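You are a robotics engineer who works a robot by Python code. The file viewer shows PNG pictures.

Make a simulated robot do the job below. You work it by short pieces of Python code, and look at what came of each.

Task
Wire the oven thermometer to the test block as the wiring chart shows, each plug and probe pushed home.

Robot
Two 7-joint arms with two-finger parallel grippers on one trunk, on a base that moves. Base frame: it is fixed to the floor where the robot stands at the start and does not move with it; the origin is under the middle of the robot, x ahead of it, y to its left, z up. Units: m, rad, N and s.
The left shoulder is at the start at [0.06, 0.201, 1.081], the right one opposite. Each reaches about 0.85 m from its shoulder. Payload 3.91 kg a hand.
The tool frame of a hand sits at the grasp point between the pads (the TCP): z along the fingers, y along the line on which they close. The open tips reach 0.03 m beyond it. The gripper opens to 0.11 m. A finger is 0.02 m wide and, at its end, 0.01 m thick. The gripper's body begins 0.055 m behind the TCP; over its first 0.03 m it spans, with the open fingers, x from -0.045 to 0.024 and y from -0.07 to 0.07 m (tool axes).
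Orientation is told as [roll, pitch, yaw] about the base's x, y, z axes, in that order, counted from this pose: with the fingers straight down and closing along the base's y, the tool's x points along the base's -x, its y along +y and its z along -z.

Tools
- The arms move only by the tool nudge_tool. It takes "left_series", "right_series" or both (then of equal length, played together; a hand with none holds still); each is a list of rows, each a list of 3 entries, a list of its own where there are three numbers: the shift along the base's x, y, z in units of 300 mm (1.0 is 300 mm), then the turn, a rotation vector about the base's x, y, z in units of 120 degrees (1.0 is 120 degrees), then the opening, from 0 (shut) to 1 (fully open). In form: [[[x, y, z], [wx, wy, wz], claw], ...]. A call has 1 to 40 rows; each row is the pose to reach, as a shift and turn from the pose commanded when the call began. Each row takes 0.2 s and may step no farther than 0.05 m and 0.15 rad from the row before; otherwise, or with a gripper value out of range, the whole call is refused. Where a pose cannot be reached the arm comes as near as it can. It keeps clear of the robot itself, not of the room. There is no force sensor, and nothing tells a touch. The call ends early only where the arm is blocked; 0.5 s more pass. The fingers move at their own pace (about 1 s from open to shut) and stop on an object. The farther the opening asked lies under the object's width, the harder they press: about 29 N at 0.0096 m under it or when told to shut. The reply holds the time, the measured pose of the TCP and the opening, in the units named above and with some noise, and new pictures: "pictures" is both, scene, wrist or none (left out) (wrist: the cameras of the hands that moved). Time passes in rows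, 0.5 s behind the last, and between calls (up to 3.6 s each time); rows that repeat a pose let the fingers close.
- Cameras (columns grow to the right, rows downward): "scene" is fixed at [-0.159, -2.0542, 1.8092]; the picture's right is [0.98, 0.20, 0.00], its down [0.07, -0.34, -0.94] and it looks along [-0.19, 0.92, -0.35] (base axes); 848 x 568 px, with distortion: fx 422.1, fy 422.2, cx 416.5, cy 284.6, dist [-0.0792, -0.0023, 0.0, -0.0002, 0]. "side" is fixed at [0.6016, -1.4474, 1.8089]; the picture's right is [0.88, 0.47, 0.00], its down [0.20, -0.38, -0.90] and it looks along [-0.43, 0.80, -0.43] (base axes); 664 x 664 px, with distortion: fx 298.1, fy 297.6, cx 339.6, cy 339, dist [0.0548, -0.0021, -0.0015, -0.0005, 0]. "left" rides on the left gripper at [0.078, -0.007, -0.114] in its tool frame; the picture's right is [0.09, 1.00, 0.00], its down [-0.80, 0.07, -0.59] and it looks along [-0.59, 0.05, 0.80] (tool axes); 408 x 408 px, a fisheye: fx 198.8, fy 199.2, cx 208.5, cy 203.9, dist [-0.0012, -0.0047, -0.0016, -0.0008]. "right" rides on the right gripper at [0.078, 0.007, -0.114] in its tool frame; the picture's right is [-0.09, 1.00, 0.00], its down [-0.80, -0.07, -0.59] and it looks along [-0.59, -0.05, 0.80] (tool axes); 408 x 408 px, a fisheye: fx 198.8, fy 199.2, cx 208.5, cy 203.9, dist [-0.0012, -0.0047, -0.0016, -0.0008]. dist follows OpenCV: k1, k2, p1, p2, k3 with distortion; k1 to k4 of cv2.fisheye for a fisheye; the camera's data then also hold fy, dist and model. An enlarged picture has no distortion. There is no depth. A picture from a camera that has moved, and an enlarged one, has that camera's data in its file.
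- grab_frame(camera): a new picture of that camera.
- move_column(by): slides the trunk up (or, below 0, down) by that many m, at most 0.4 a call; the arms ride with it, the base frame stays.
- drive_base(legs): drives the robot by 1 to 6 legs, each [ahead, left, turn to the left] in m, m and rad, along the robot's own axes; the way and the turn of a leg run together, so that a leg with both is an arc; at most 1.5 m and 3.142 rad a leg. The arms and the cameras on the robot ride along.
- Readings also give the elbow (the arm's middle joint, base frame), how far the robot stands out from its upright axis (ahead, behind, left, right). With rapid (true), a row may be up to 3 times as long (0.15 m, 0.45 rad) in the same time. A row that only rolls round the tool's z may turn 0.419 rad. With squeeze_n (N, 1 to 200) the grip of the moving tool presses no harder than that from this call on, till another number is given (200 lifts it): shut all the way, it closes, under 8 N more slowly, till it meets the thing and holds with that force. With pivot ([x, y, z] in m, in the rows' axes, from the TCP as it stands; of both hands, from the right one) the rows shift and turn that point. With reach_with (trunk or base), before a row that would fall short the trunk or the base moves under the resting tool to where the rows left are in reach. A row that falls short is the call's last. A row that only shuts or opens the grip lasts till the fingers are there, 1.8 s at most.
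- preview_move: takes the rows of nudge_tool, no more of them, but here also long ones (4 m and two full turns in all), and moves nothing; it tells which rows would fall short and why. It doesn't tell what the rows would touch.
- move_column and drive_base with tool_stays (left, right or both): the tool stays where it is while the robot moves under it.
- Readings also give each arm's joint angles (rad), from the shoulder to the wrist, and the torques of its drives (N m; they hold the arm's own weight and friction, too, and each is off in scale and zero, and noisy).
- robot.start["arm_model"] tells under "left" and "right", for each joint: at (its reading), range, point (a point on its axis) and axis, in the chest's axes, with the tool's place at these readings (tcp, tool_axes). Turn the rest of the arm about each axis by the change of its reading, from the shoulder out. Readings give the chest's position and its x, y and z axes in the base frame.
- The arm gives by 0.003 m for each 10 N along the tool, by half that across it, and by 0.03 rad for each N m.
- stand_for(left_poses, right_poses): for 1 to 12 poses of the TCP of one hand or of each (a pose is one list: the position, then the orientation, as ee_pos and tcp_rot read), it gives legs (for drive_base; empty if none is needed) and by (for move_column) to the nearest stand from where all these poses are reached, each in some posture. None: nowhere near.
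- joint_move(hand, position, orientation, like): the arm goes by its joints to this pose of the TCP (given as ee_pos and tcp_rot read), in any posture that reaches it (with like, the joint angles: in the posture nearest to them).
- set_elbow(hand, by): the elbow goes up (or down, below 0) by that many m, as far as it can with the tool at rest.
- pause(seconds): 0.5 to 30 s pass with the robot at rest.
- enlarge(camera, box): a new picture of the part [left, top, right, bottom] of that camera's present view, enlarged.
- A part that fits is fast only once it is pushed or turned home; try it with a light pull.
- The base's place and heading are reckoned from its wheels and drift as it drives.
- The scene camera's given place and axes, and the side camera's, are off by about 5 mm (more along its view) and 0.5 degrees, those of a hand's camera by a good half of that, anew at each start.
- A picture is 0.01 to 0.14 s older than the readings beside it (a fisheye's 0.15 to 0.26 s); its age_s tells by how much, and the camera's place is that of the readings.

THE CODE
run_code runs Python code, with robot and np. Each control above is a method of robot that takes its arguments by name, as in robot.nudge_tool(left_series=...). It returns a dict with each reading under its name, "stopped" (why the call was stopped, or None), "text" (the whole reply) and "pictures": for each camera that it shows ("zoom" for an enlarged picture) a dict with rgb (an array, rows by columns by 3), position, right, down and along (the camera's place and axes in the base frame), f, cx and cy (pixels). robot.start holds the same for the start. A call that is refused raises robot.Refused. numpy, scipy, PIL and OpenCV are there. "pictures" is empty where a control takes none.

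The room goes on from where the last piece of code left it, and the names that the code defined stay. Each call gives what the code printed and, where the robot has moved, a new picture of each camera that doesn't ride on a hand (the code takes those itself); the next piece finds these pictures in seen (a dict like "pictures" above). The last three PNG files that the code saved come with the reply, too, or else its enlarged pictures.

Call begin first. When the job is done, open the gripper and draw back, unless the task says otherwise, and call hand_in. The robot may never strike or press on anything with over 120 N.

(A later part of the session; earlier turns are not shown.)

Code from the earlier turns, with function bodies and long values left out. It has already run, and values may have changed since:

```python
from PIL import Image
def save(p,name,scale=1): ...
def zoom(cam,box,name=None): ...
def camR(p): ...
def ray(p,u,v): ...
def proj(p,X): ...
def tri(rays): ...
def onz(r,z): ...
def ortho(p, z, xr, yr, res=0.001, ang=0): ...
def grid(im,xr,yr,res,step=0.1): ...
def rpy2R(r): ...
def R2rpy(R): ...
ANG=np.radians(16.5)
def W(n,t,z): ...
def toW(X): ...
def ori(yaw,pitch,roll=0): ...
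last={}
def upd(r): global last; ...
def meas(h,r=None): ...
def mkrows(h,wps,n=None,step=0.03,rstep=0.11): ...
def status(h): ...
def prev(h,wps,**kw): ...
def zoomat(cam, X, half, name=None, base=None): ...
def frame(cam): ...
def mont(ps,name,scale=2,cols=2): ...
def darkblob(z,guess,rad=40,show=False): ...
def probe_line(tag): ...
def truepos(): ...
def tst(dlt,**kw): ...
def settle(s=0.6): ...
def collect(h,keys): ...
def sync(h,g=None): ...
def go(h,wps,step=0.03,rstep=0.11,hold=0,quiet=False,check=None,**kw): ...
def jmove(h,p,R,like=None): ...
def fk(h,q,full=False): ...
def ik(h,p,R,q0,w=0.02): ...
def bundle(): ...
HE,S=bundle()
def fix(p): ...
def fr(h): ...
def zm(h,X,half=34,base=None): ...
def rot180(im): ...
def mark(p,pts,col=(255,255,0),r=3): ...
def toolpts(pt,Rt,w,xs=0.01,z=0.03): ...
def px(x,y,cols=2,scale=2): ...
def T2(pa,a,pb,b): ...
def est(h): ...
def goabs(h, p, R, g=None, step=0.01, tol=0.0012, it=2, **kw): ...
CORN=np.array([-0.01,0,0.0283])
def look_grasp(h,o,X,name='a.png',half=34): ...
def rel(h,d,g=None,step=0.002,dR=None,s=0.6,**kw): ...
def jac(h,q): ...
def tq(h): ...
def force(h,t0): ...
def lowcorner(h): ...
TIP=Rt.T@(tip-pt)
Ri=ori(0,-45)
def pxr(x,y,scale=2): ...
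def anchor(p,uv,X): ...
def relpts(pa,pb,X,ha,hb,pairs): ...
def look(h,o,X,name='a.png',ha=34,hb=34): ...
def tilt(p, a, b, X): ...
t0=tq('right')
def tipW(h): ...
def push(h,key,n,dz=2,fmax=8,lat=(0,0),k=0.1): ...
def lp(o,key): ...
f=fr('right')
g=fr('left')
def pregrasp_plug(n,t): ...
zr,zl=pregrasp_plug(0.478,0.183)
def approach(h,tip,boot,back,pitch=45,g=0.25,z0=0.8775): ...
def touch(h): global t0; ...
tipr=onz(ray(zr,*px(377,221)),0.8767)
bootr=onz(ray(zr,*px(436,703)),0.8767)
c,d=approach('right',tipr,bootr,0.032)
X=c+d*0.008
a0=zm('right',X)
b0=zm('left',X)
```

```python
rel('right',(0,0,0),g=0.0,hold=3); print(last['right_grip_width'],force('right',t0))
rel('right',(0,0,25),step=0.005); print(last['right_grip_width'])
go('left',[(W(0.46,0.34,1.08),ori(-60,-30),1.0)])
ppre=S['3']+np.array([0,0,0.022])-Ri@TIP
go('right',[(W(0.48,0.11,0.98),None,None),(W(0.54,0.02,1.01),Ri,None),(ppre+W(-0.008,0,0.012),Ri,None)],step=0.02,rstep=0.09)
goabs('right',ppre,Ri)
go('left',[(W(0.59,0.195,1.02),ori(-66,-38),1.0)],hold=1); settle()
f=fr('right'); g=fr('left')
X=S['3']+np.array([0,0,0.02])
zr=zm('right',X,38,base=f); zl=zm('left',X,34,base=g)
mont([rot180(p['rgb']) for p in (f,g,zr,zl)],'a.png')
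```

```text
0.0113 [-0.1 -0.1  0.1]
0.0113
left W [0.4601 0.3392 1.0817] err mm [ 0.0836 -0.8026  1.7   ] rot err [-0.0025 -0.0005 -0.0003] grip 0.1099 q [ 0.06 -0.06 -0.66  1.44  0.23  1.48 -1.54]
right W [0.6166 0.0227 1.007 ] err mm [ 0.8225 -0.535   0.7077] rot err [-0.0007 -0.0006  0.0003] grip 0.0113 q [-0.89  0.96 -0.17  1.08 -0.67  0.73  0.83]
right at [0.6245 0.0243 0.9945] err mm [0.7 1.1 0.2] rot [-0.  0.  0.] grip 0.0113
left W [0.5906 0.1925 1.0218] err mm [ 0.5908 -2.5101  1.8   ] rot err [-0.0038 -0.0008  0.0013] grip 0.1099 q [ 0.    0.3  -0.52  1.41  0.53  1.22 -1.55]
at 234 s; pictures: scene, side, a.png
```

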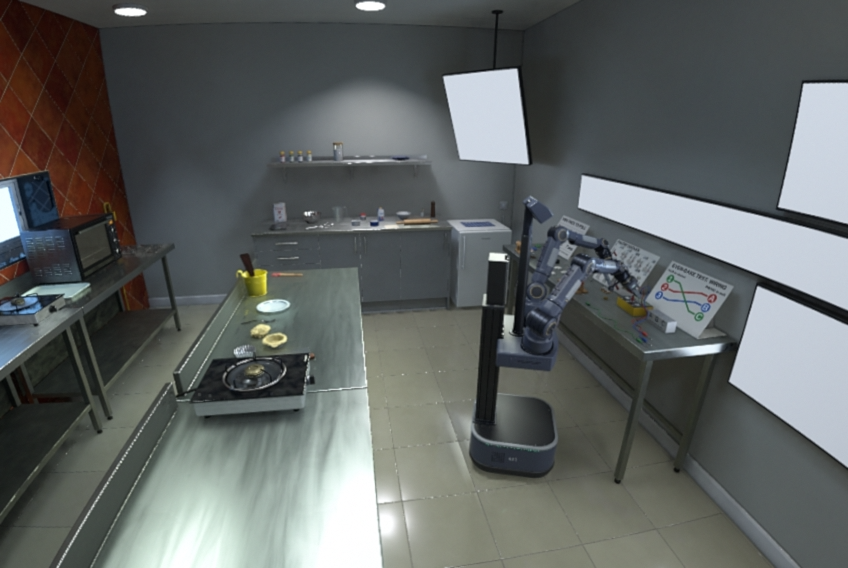

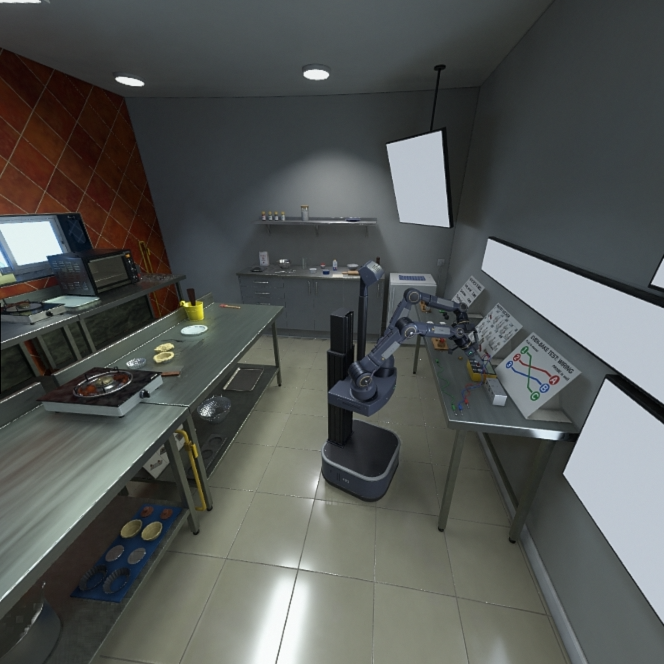

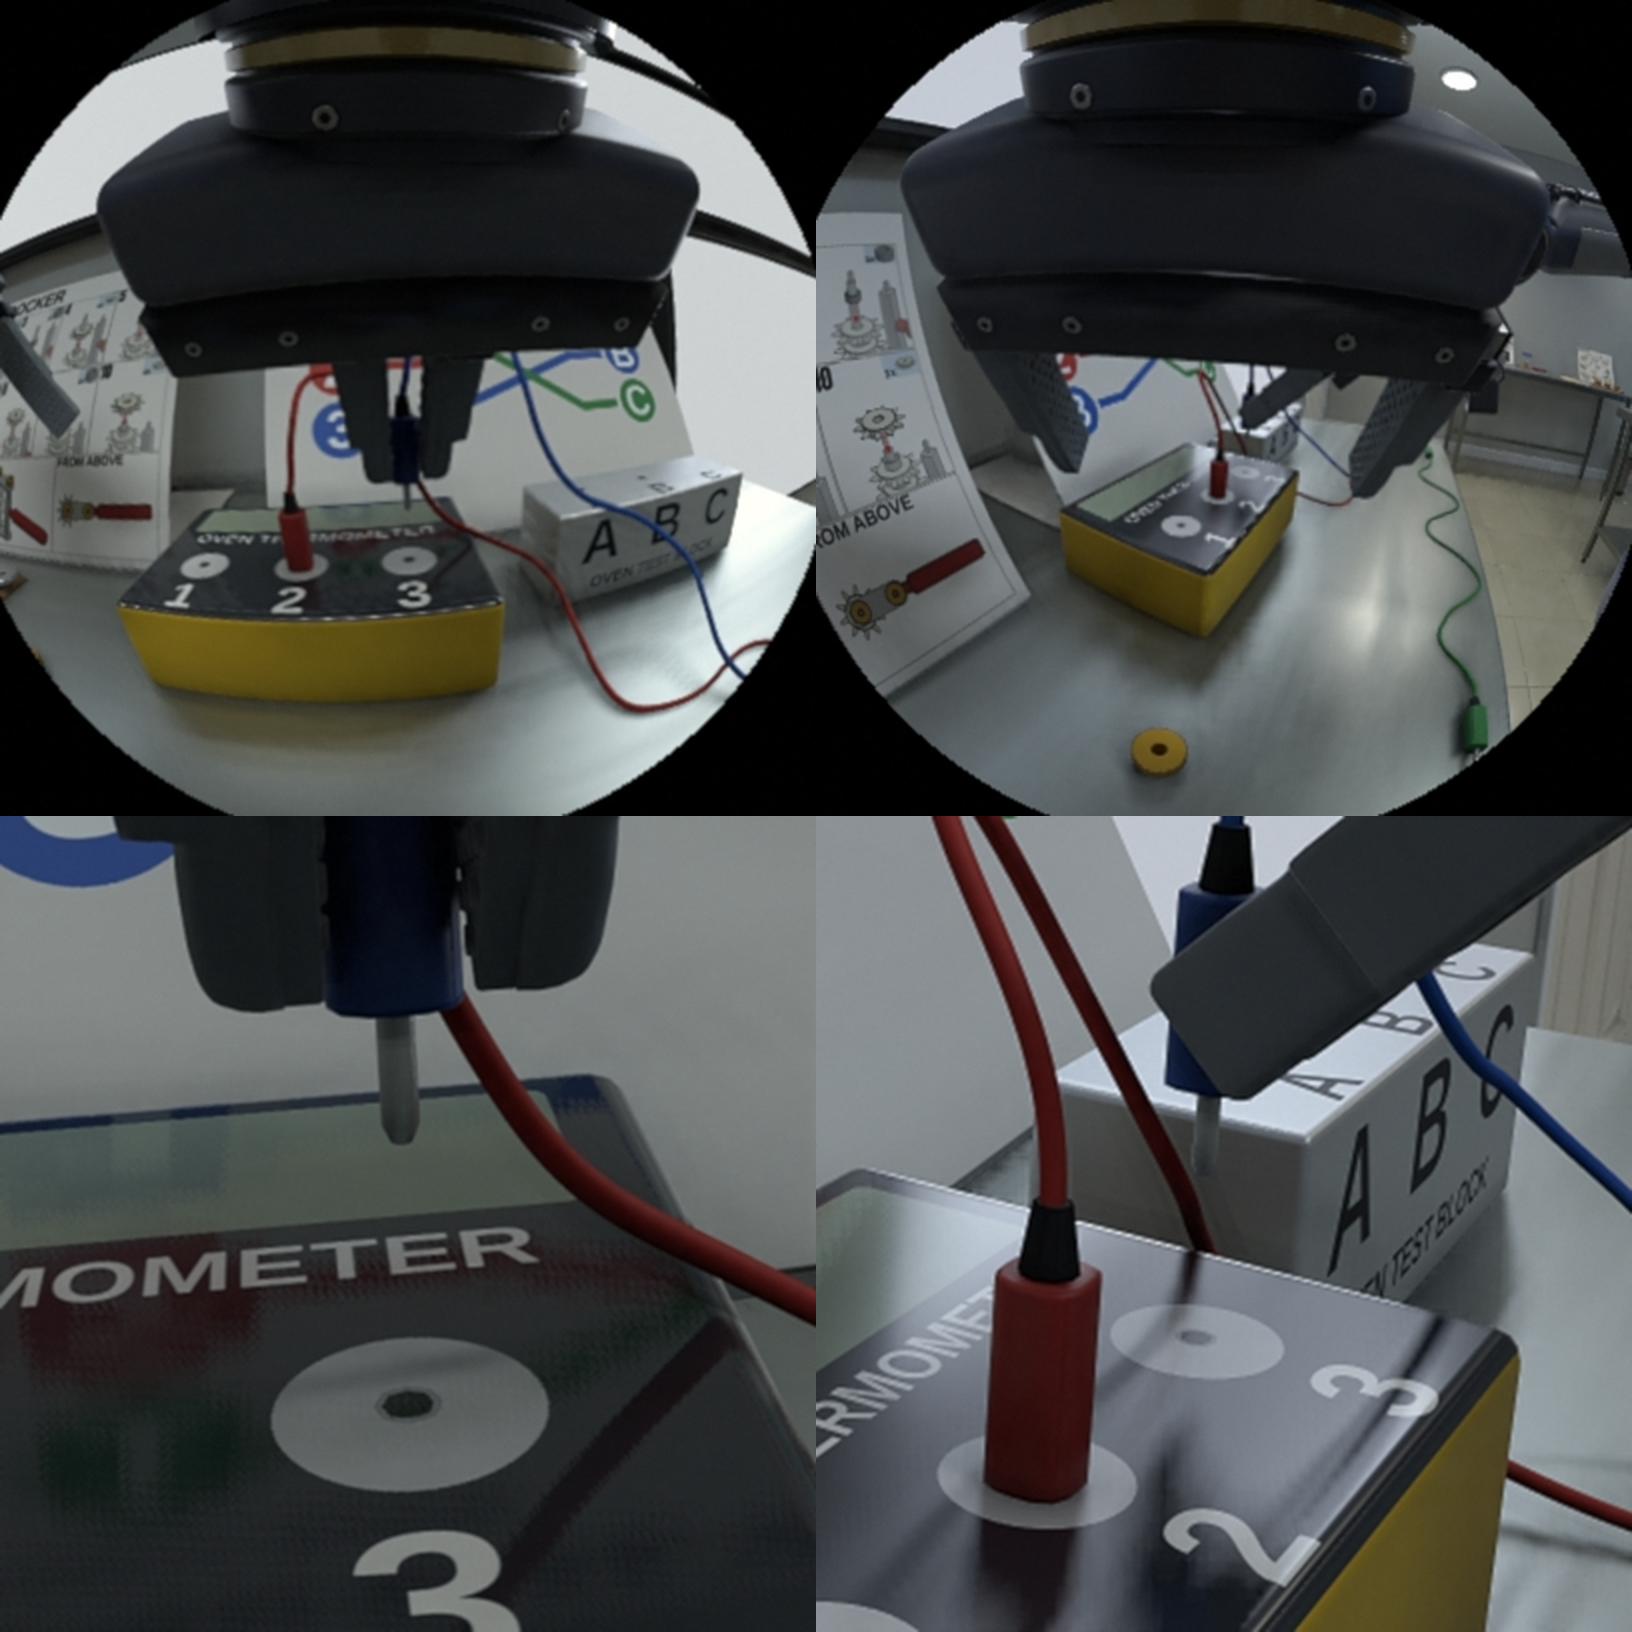

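```python
o=relpts(zr,zl,S['3'],(408,1403),(1196,1337),[((401,1143),(1203,1176))])
tilt(zr,(401,1143),(393,900),None); tilt(zl,(1203,1176),(1233,826),None)
rel('right',(-o[0][0],-o[0][1],-(o[0][2]-8)),step=0.003)
rel('right',(0,0,-4.5),step=0.001); t0=tq('right')
zr,zl=look('right','left',S['3']+np.array([0,0,0.012]))
```

```text
[ 1.54 -1.   24.14] [0.01 0.01]
plane normal [-0.0619 -0.9976 -0.0314] lean deg -1.799581989147146
plane normal [-0.9266 -0.3761  0.0032] lean deg 0.18140044016529108
at 237 s; pictures: scene, side, a.png
```

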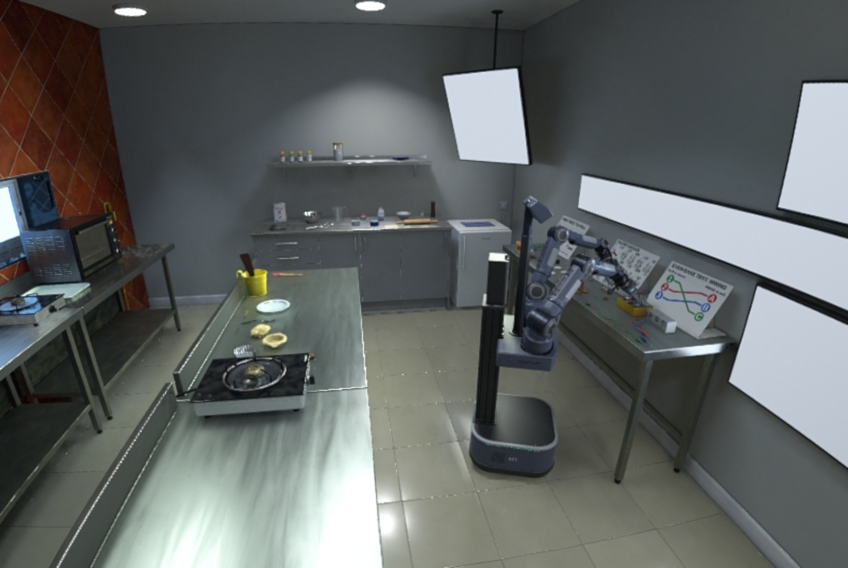

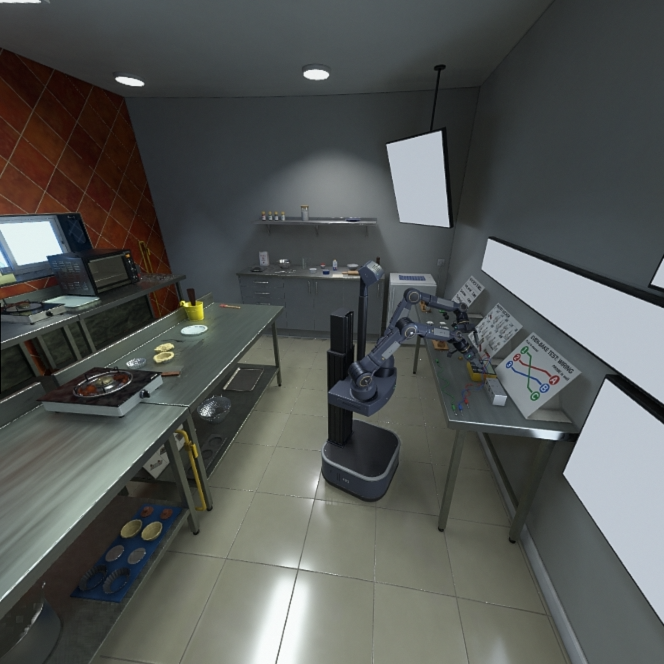

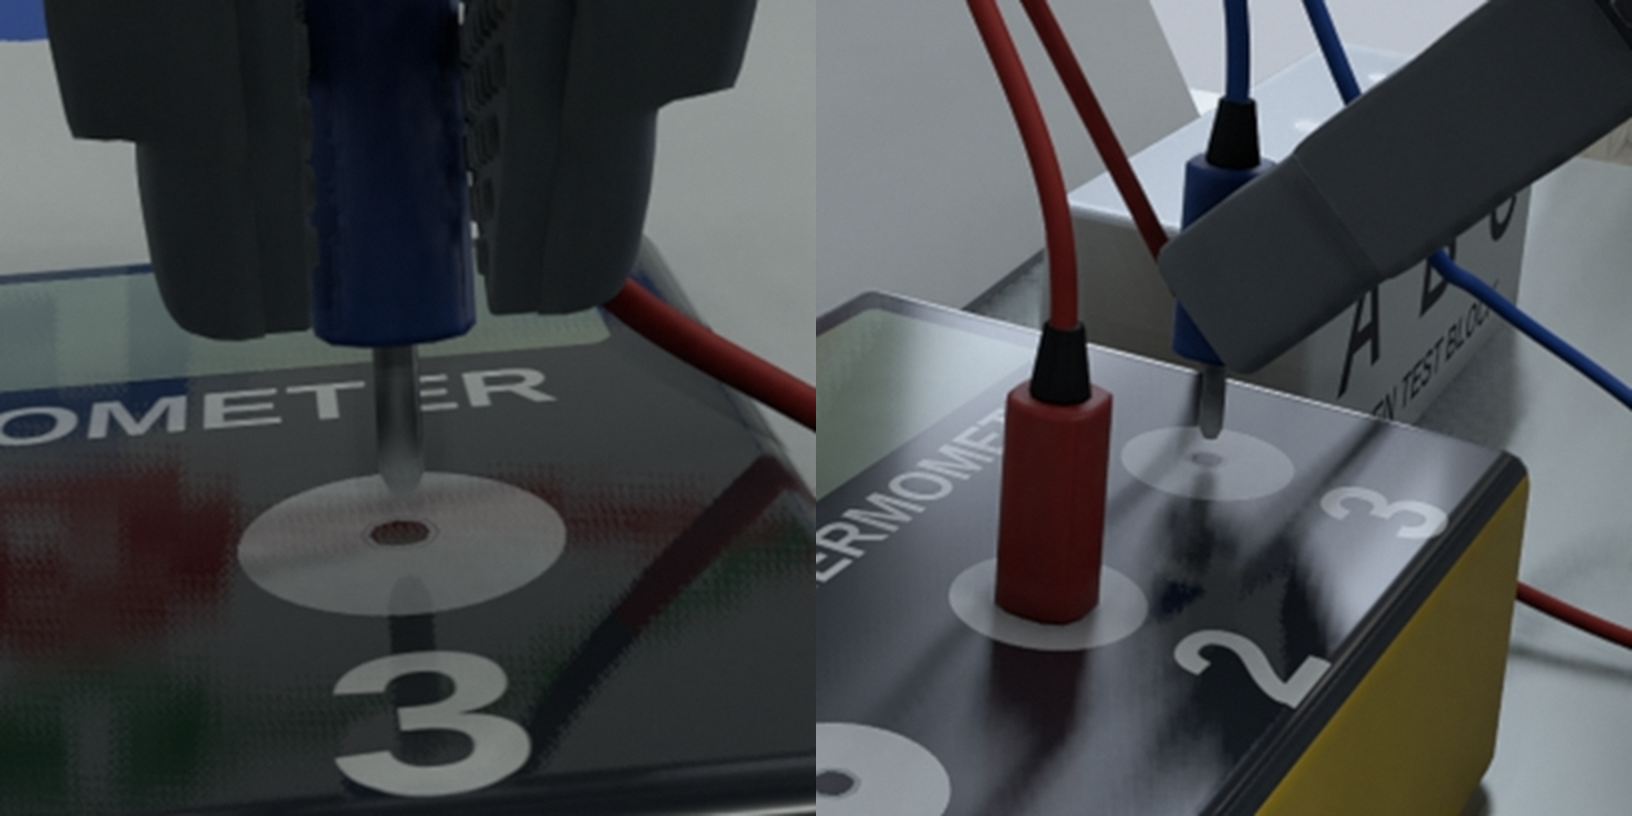

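```python
o=relpts(zr,zl,S['3'],(400,532),(1207,459),[((402,496),(1211,439))])
F=push('right','3',5,dz=2,fmax=6,lat=(-o[0][0],-o[0][1]))
a1=zm('right',S['3']+np.array([0,0,0.012])); b1=zm('left',S['3']+np.array([0,0,0.012]))
if abs(F[2])<5: F=push('right','3',12,dz=1.5,fmax=14)
a2=zm('right',S['3']+np.array([0,0,0.012])); b2=zm('left',S['3']+np.array([0,0,0.012]))
mont([rot180(p['rgb']) for p in (a1,b1,a2,b2)],'a.png')
```

```text
[-0.22 -0.33  3.03] [0.05 0.05]
[ 0.8  1.4 -0.5] F [-0.   0.  -0.2] 0.0113
[-0.9  1.2 -3.4] F [-0.1 -0.  -0.2] 0.0113
[-1.   2.  -4.3] F [-1.5 -0.3 -0.9] 0.0113
[-0.6  2.  -5.1] F [ 1.   2.  -1.6] 0.0113
[-1.4  2.6 -8.3] F [-0.5  0.3 -1.4] 0.0113
[ -1.    2.5 -10.2] F [-0.1 -0.3 -2.9] 0.0113
[ -1.5   1.8 -10.8] F [ 0.1 -0.1 -4.1] 0.0113
[ -0.9   1.2 -11.6] F [ 0.8  1.6 -5.7] 0.0113
[ -1.1   1.3 -11.8] F [ 0.9  1.6 -6.8] 0.0113
[ -1.    0.7 -11.8] F [ 2.4  0.4 -7.1] 0.0113
[ -0.8   2.1 -14.4] F [ 0.8  1.6 -6. ] 0.0113
[ -0.6   2.1 -16.7] F [-2.8 -0.4 -6. ] 0.0113
[ -0.6   2.1 -17. ] F [-0.3 -0.3 -6.9] 0.0113
[ -0.6   2.  -16.7] F [-2.8 -0.4 -8.8] 0.0113
[ -0.6   2.  -16.7] F [ -0.3   0.1 -12. ] 0.0113
[ -0.5   2.4 -16.5] F [  0.1   0.5 -13.5] 0.0113
[ -0.8   1.2 -16.8] F [  0.4   0.8 -16.6] 0.0113
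at 258 s; pictures: scene, side, a.png
```

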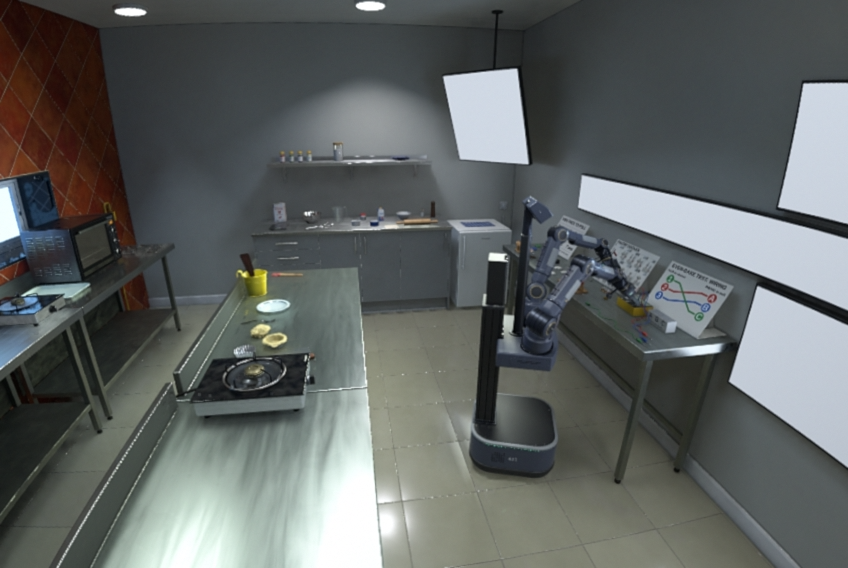

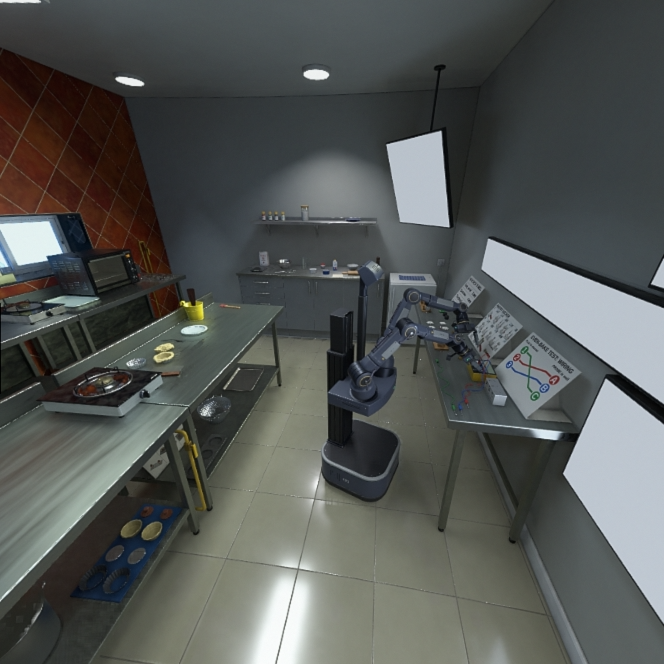

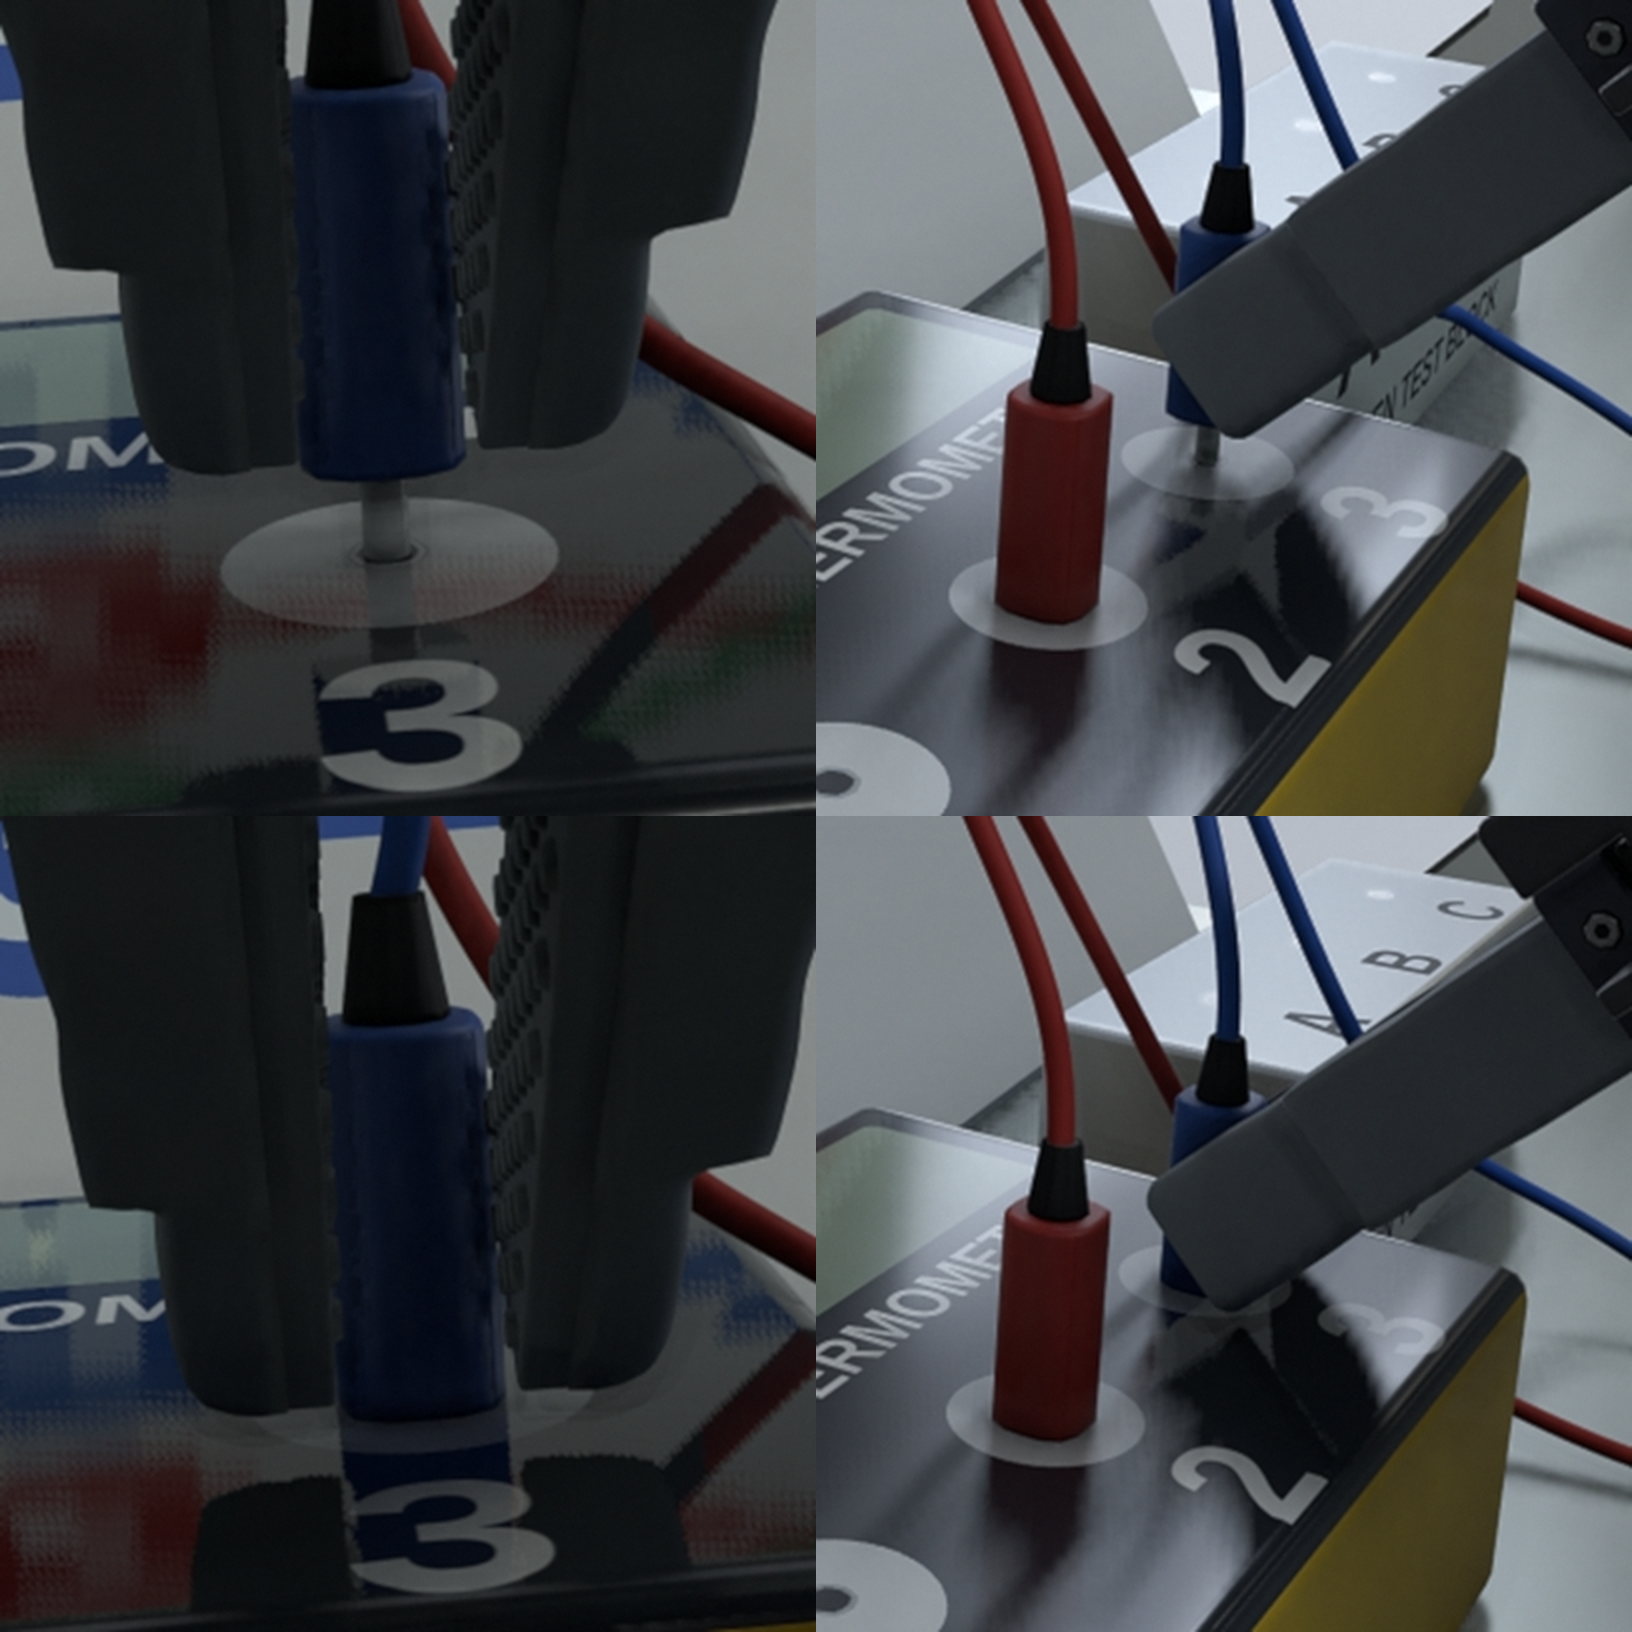

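```python
def finish(h,key,F,pull=1.0):
    for i in range(14):
        rel(h,(0,0,3.0 if F[2]<-9 else (1.5 if F[2]<-4 else 0.9)),step=0.001,s=0.5); F=force(h,t0); print('up',np.round((tipW(h)-toW(S[key]))*1000,1),F)
        if F[2]>pull: break
    rel(h,(0,0,-5.0),step=0.001); print(np.round((tipW(h)-toW(S[key]))*1000,1),force(h,t0))
    rel(h,(0,0,2.5),step=0.001); print(np.round((tipW(h)-toW(S[key]))*1000,1),force(h,t0))
def release(h,o,key,g=0.22,dz=0.012):
    rel(h,(0,0,0),g=g,hold=2); print(force(h,t0),last[h+'_grip_width'])
    rel(h,(-20,0,20),step=0.005)
    a=zm(h,S[key]+np.array([0,0,dz])); b=zm(o,S[key]+np.array([0,0,dz]))
    rel(h,(-50,0,45),step=0.01)
    f=fr(h); g=fr(o)
    mont([rot180(p['rgb']) for p in (f,g,a,b)],'b.png')
finish('right','3',F)
release('right','left','3')
```

```text
up [ -0.2   1.6 -16.7] [ -1.3   1.7 -12.1]
up [ -0.2   1.9 -18.2] [-2.8 -0.6 -7.1]
up [ -0.5   1.5 -17. ] [-3.  -0.8 -4. ]
up [  0.    1.1 -17. ] [-0.5 -0.7 -3. ]
up [  0.    1.1 -17. ] [-0.7 -0.7 -2.9]
up [ -1.1   1.8 -16. ] [ 0.2 -0.8 -0.7]
up [ -1.    1.8 -16.2] [ 0.9 -1.   2.4]
[ -0.7   1.5 -16.7] [ 0.2 -1.1 -6.1]
[ -0.7   1.8 -16.8] [-0.2 -1.  -2.7]
[-0.3  0.  -0.3] 0.024
at 274 s; pictures: scene, side, b.png
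```

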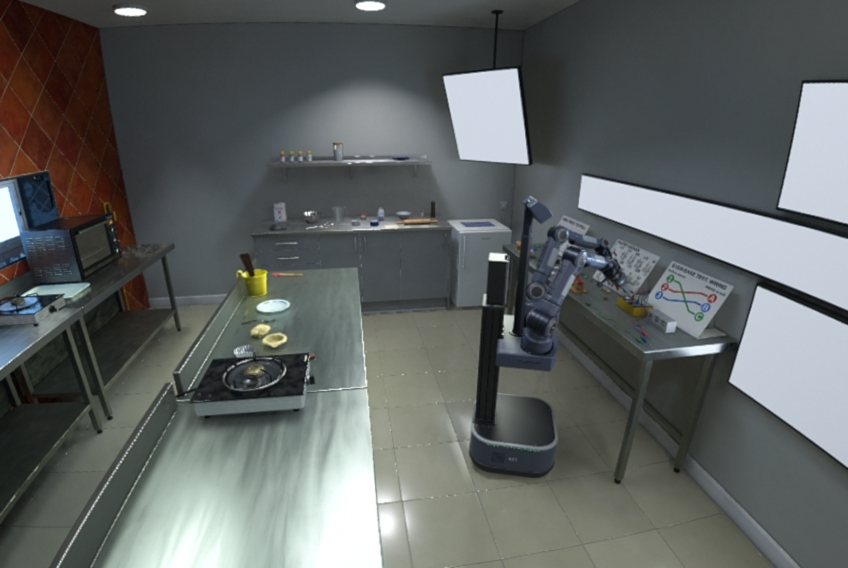

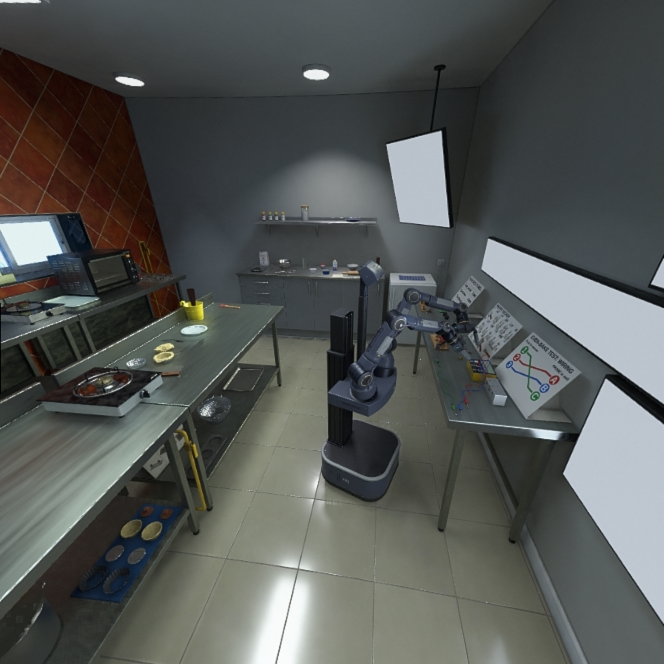

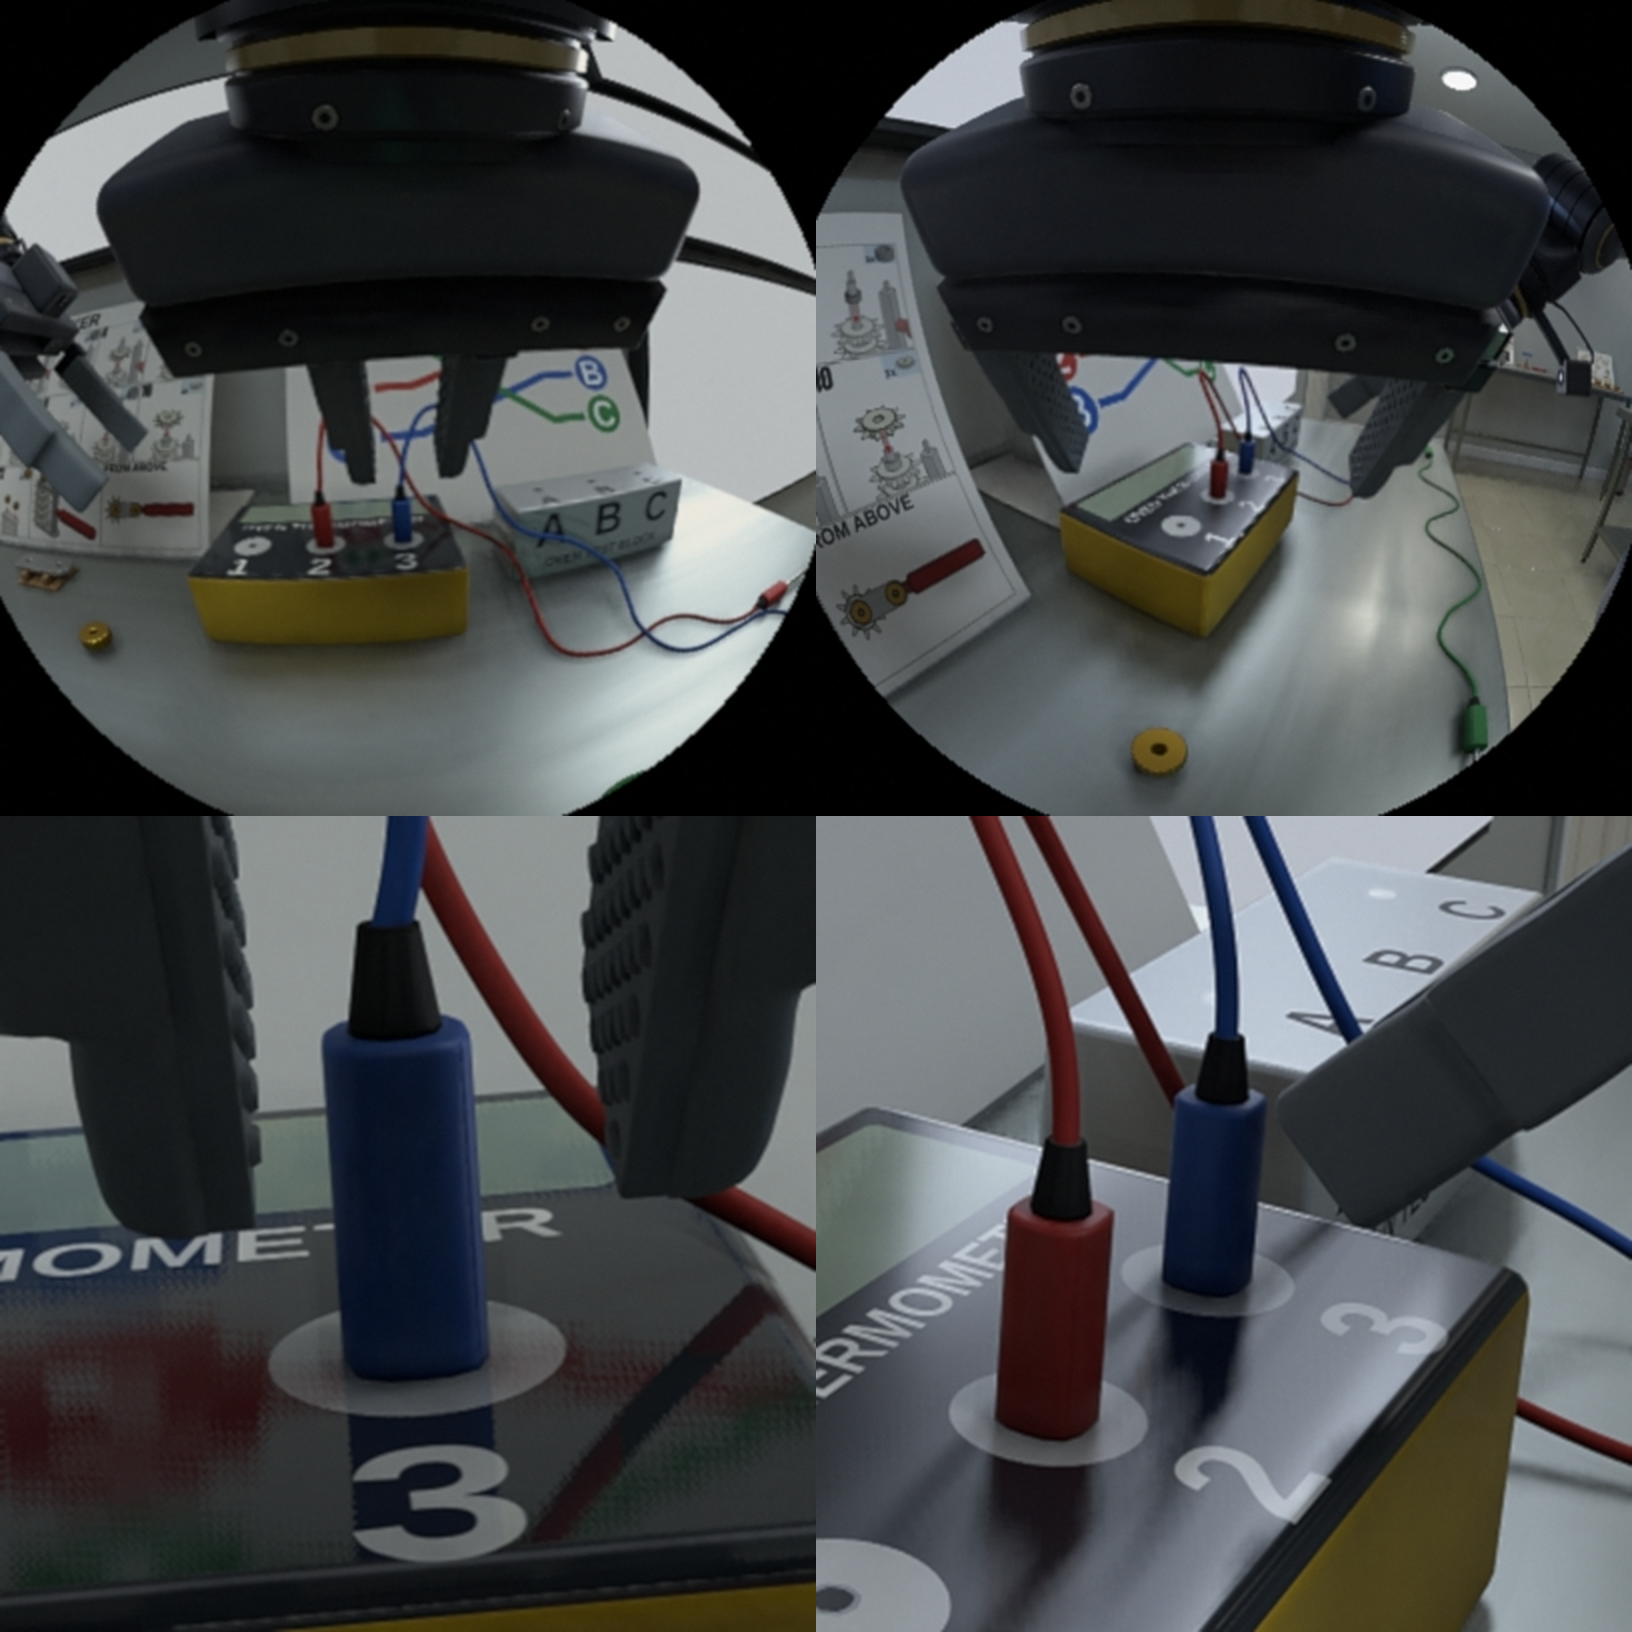

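```python
go('left',[(W(0.48,0.30,1.10),ori(-30,-20),1.0)])
go('right',[(W(0.50,0.0,1.10),ori(0,-30),1.0),(W(0.48,-0.22,1.08),ori(0,-10),1.0)],hold=1); settle()
f=fr('right')
xr=(0.38,0.78); yr=(-0.42,0.10)
Image.fromarray(grid(ortho(f,0.877,xr,yr,0.0005,ANG),xr,yr,0.0005,0.05)).save('a.png')
zoom('scene',[600,280,690,345],'b.png')
qR=np.array(last['right_joint angles']); qL=np.array(last['left_joint angles'])
for nm,h,p,R,q0 in [('R obs','right',W(0.60,-0.25,1.02),ori(60,-38),qR),('R obs','right',W(0.61,-0.33,1.02),ori(62,-38),qR),('R obs','right',W(0.58,-0.33,1.02),ori(55,-38),qR),('R obs g','right',W(0.42,-0.36,1.0),ori(42,-30),qR),
 ('L grasp','left',W(0.53,-0.2,0.9),ori(90,45),np.array([-0.28,0.78,0,1.47,0.59,0.65,1.65])),('L insB','left',W(0.67,-0.135,1.04),ori(0,-45),qL),('L insC','left',W(0.67,-0.185,1.04),ori(0,-45),qL)]:
    q,e=ik(h,p,R,q0); print(nm,np.round(q,2),round(e,3),'elbow',toW(fk(h,q,True)[2][3]))
```

```text
left W [0.4826 0.3018 1.099 ] err mm [ 2.5792  1.7669 -1.    ] rot err [0.     0.0001 0.0036] grip 0.1099 q [-0.17 -0.13 -0.51  1.49 -0.19  1.35 -0.64]
right W [ 0.4794 -0.2198  1.0799] err mm [-0.5878  0.1876 -0.1   ] rot err [ 0.001  -0.0025  0.0022] grip 0.1098 q [-0.51  0.52 -0.06  1.15 -0.31  1.45  0.17]
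R obs [ 0.    0.86  0.39  0.8  -0.04  1.3  -1.13] 0.0 elbow [ 0.2253 -0.3554  1.1685]
R obs [ 0.05  1.01  0.35  0.42 -0.01  1.58 -1.28] 0.001 elbow [ 0.2542 -0.3628  1.125 ]
R obs [ 0.13  0.8   0.36  0.82  0.    1.32 -1.19] 0.0 elbow [ 0.1997 -0.3842  1.1724]
R obs g [ 0.07  0.28 -0.01  1.57  0.15  1.04 -1.21] 0.0 elbow [ 0.0553 -0.349   1.2654]
L grasp [-0.27  0.78 -0.01  1.47  0.59  0.65  1.66] 0.0 elbow [0.3413 0.1317 1.2089]
L insB [-0.84  0.92 -0.8   1.06 -0.22  0.79  0.73] 0.0 elbow [0.2527 0.0124 1.2235]
L insC [-0.81  1.03 -0.74  0.86 -0.24  0.9   0.78] 0.0 elbow [ 0.2659 -0.0117  1.1988]
at 280 s; pictures: scene, side, a.png, b.png
```

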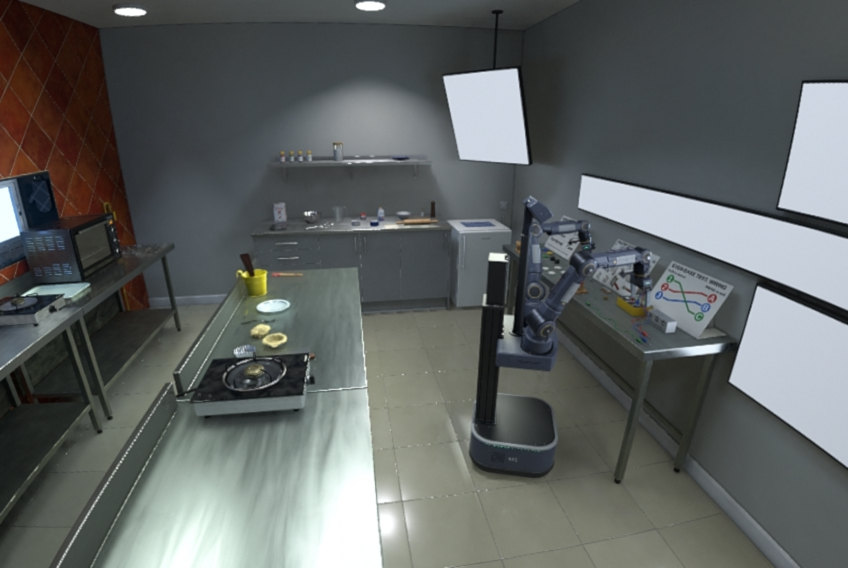

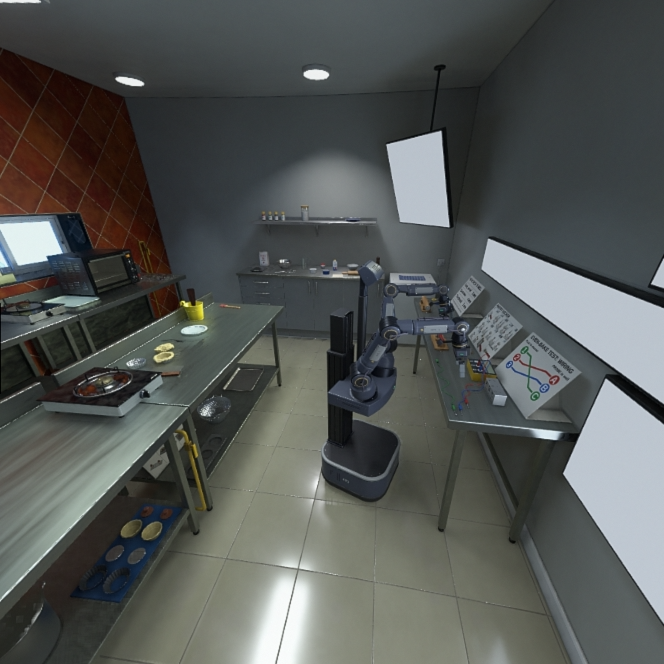

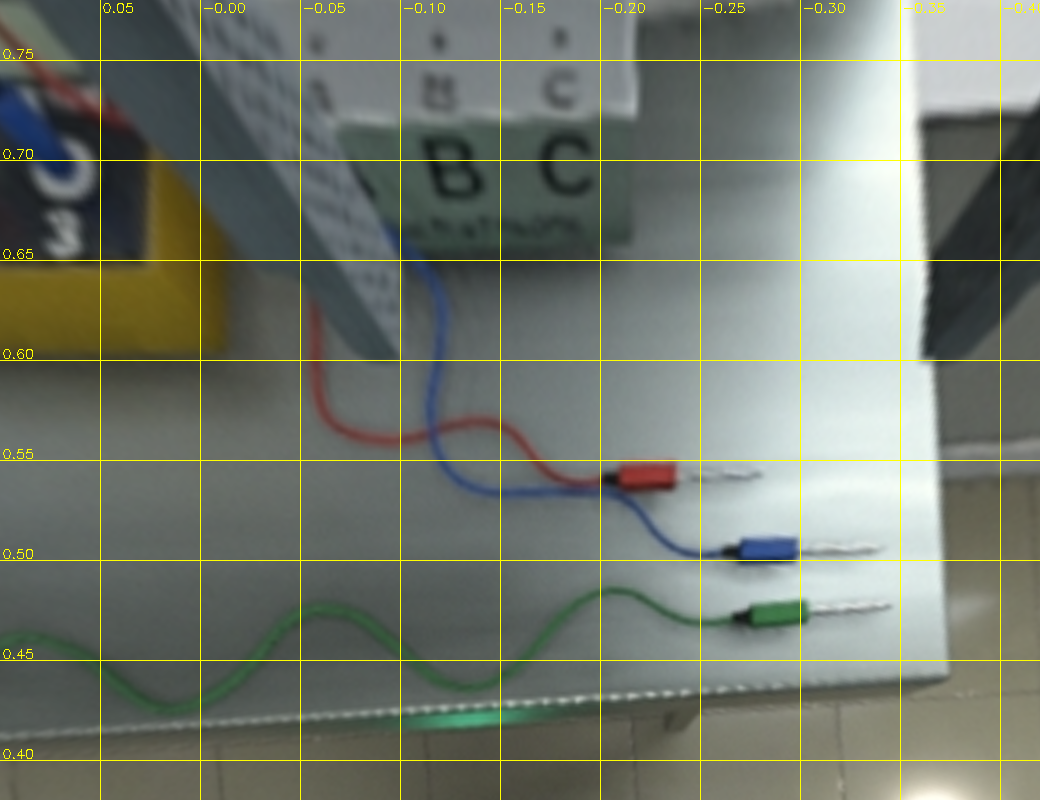

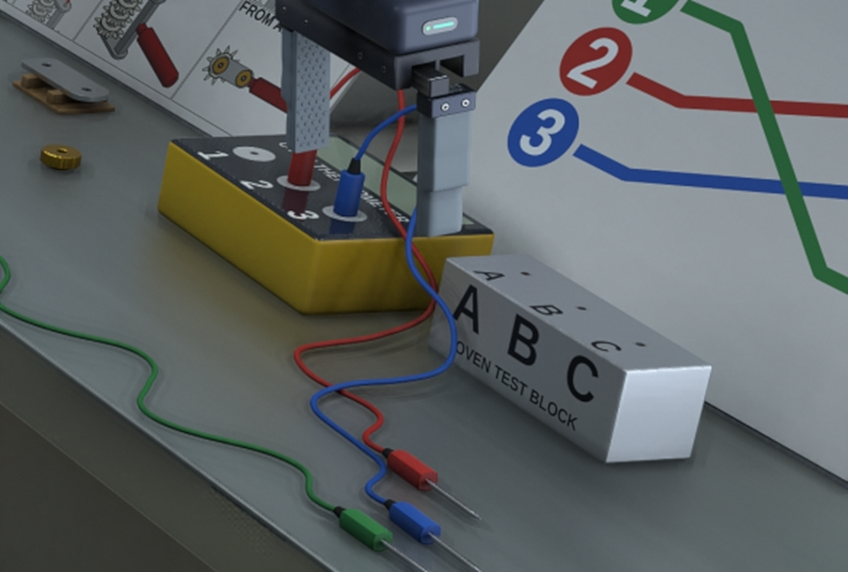

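```python
go('right',[(W(0.43,-0.37,1.08),ori(25,-20),1.0),(W(0.43,-0.35,1.0),ori(42,-30),1.0)])
go('left',[(W(0.47,0.08,1.08),ori(20,5),0.3)])
go('left',[(W(0.52,-0.14,1.03),ori(90,45),0.3)])
go('left',[(W(0.5415,-0.19,0.95),ori(90,45),0.3)],step=0.02,hold=1); settle()
X=W(0.5415,-0.24,0.877)
zl=zm('left',X,46); zr=zm('right',X,40); f=fr('left'); g=fr('right')
mont([zl,zr,f,g],'a.png')
```

```text
right W [ 0.4324 -0.3489  1.0001] err mm [2.4196 1.1192 0.1   ] rot err [ 0.0002  0.0023 -0.    ] grip 0.1098 q [ 0.08  0.3   0.04  1.55  0.12  1.03 -1.15]
left W [0.471  0.0801 1.0814] err mm [0.9555 0.1417 1.4   ] rot err [ 0.0013  0.0023 -0.0022] grip 0.0328 q [-0.39  0.25 -0.19  1.37 -0.23  1.65  0.84]
left W [ 0.5217 -0.1398  1.031 ] err mm [1.6714 0.1795 1.    ] rot err [0.0004 0.0014 0.0028] grip 0.0328 q [-0.44  0.5  -0.25  1.44  0.57  0.97  1.79]
left W [ 0.5434 -0.19    0.9501] err mm [1.9257 0.036  0.1   ] rot err [0.0004 0.0007 0.0015] grip 0.0328 q [-0.39  0.72 -0.19  1.39  0.65  0.82  1.69]
at 291 s; pictures: scene, side, a.png
```

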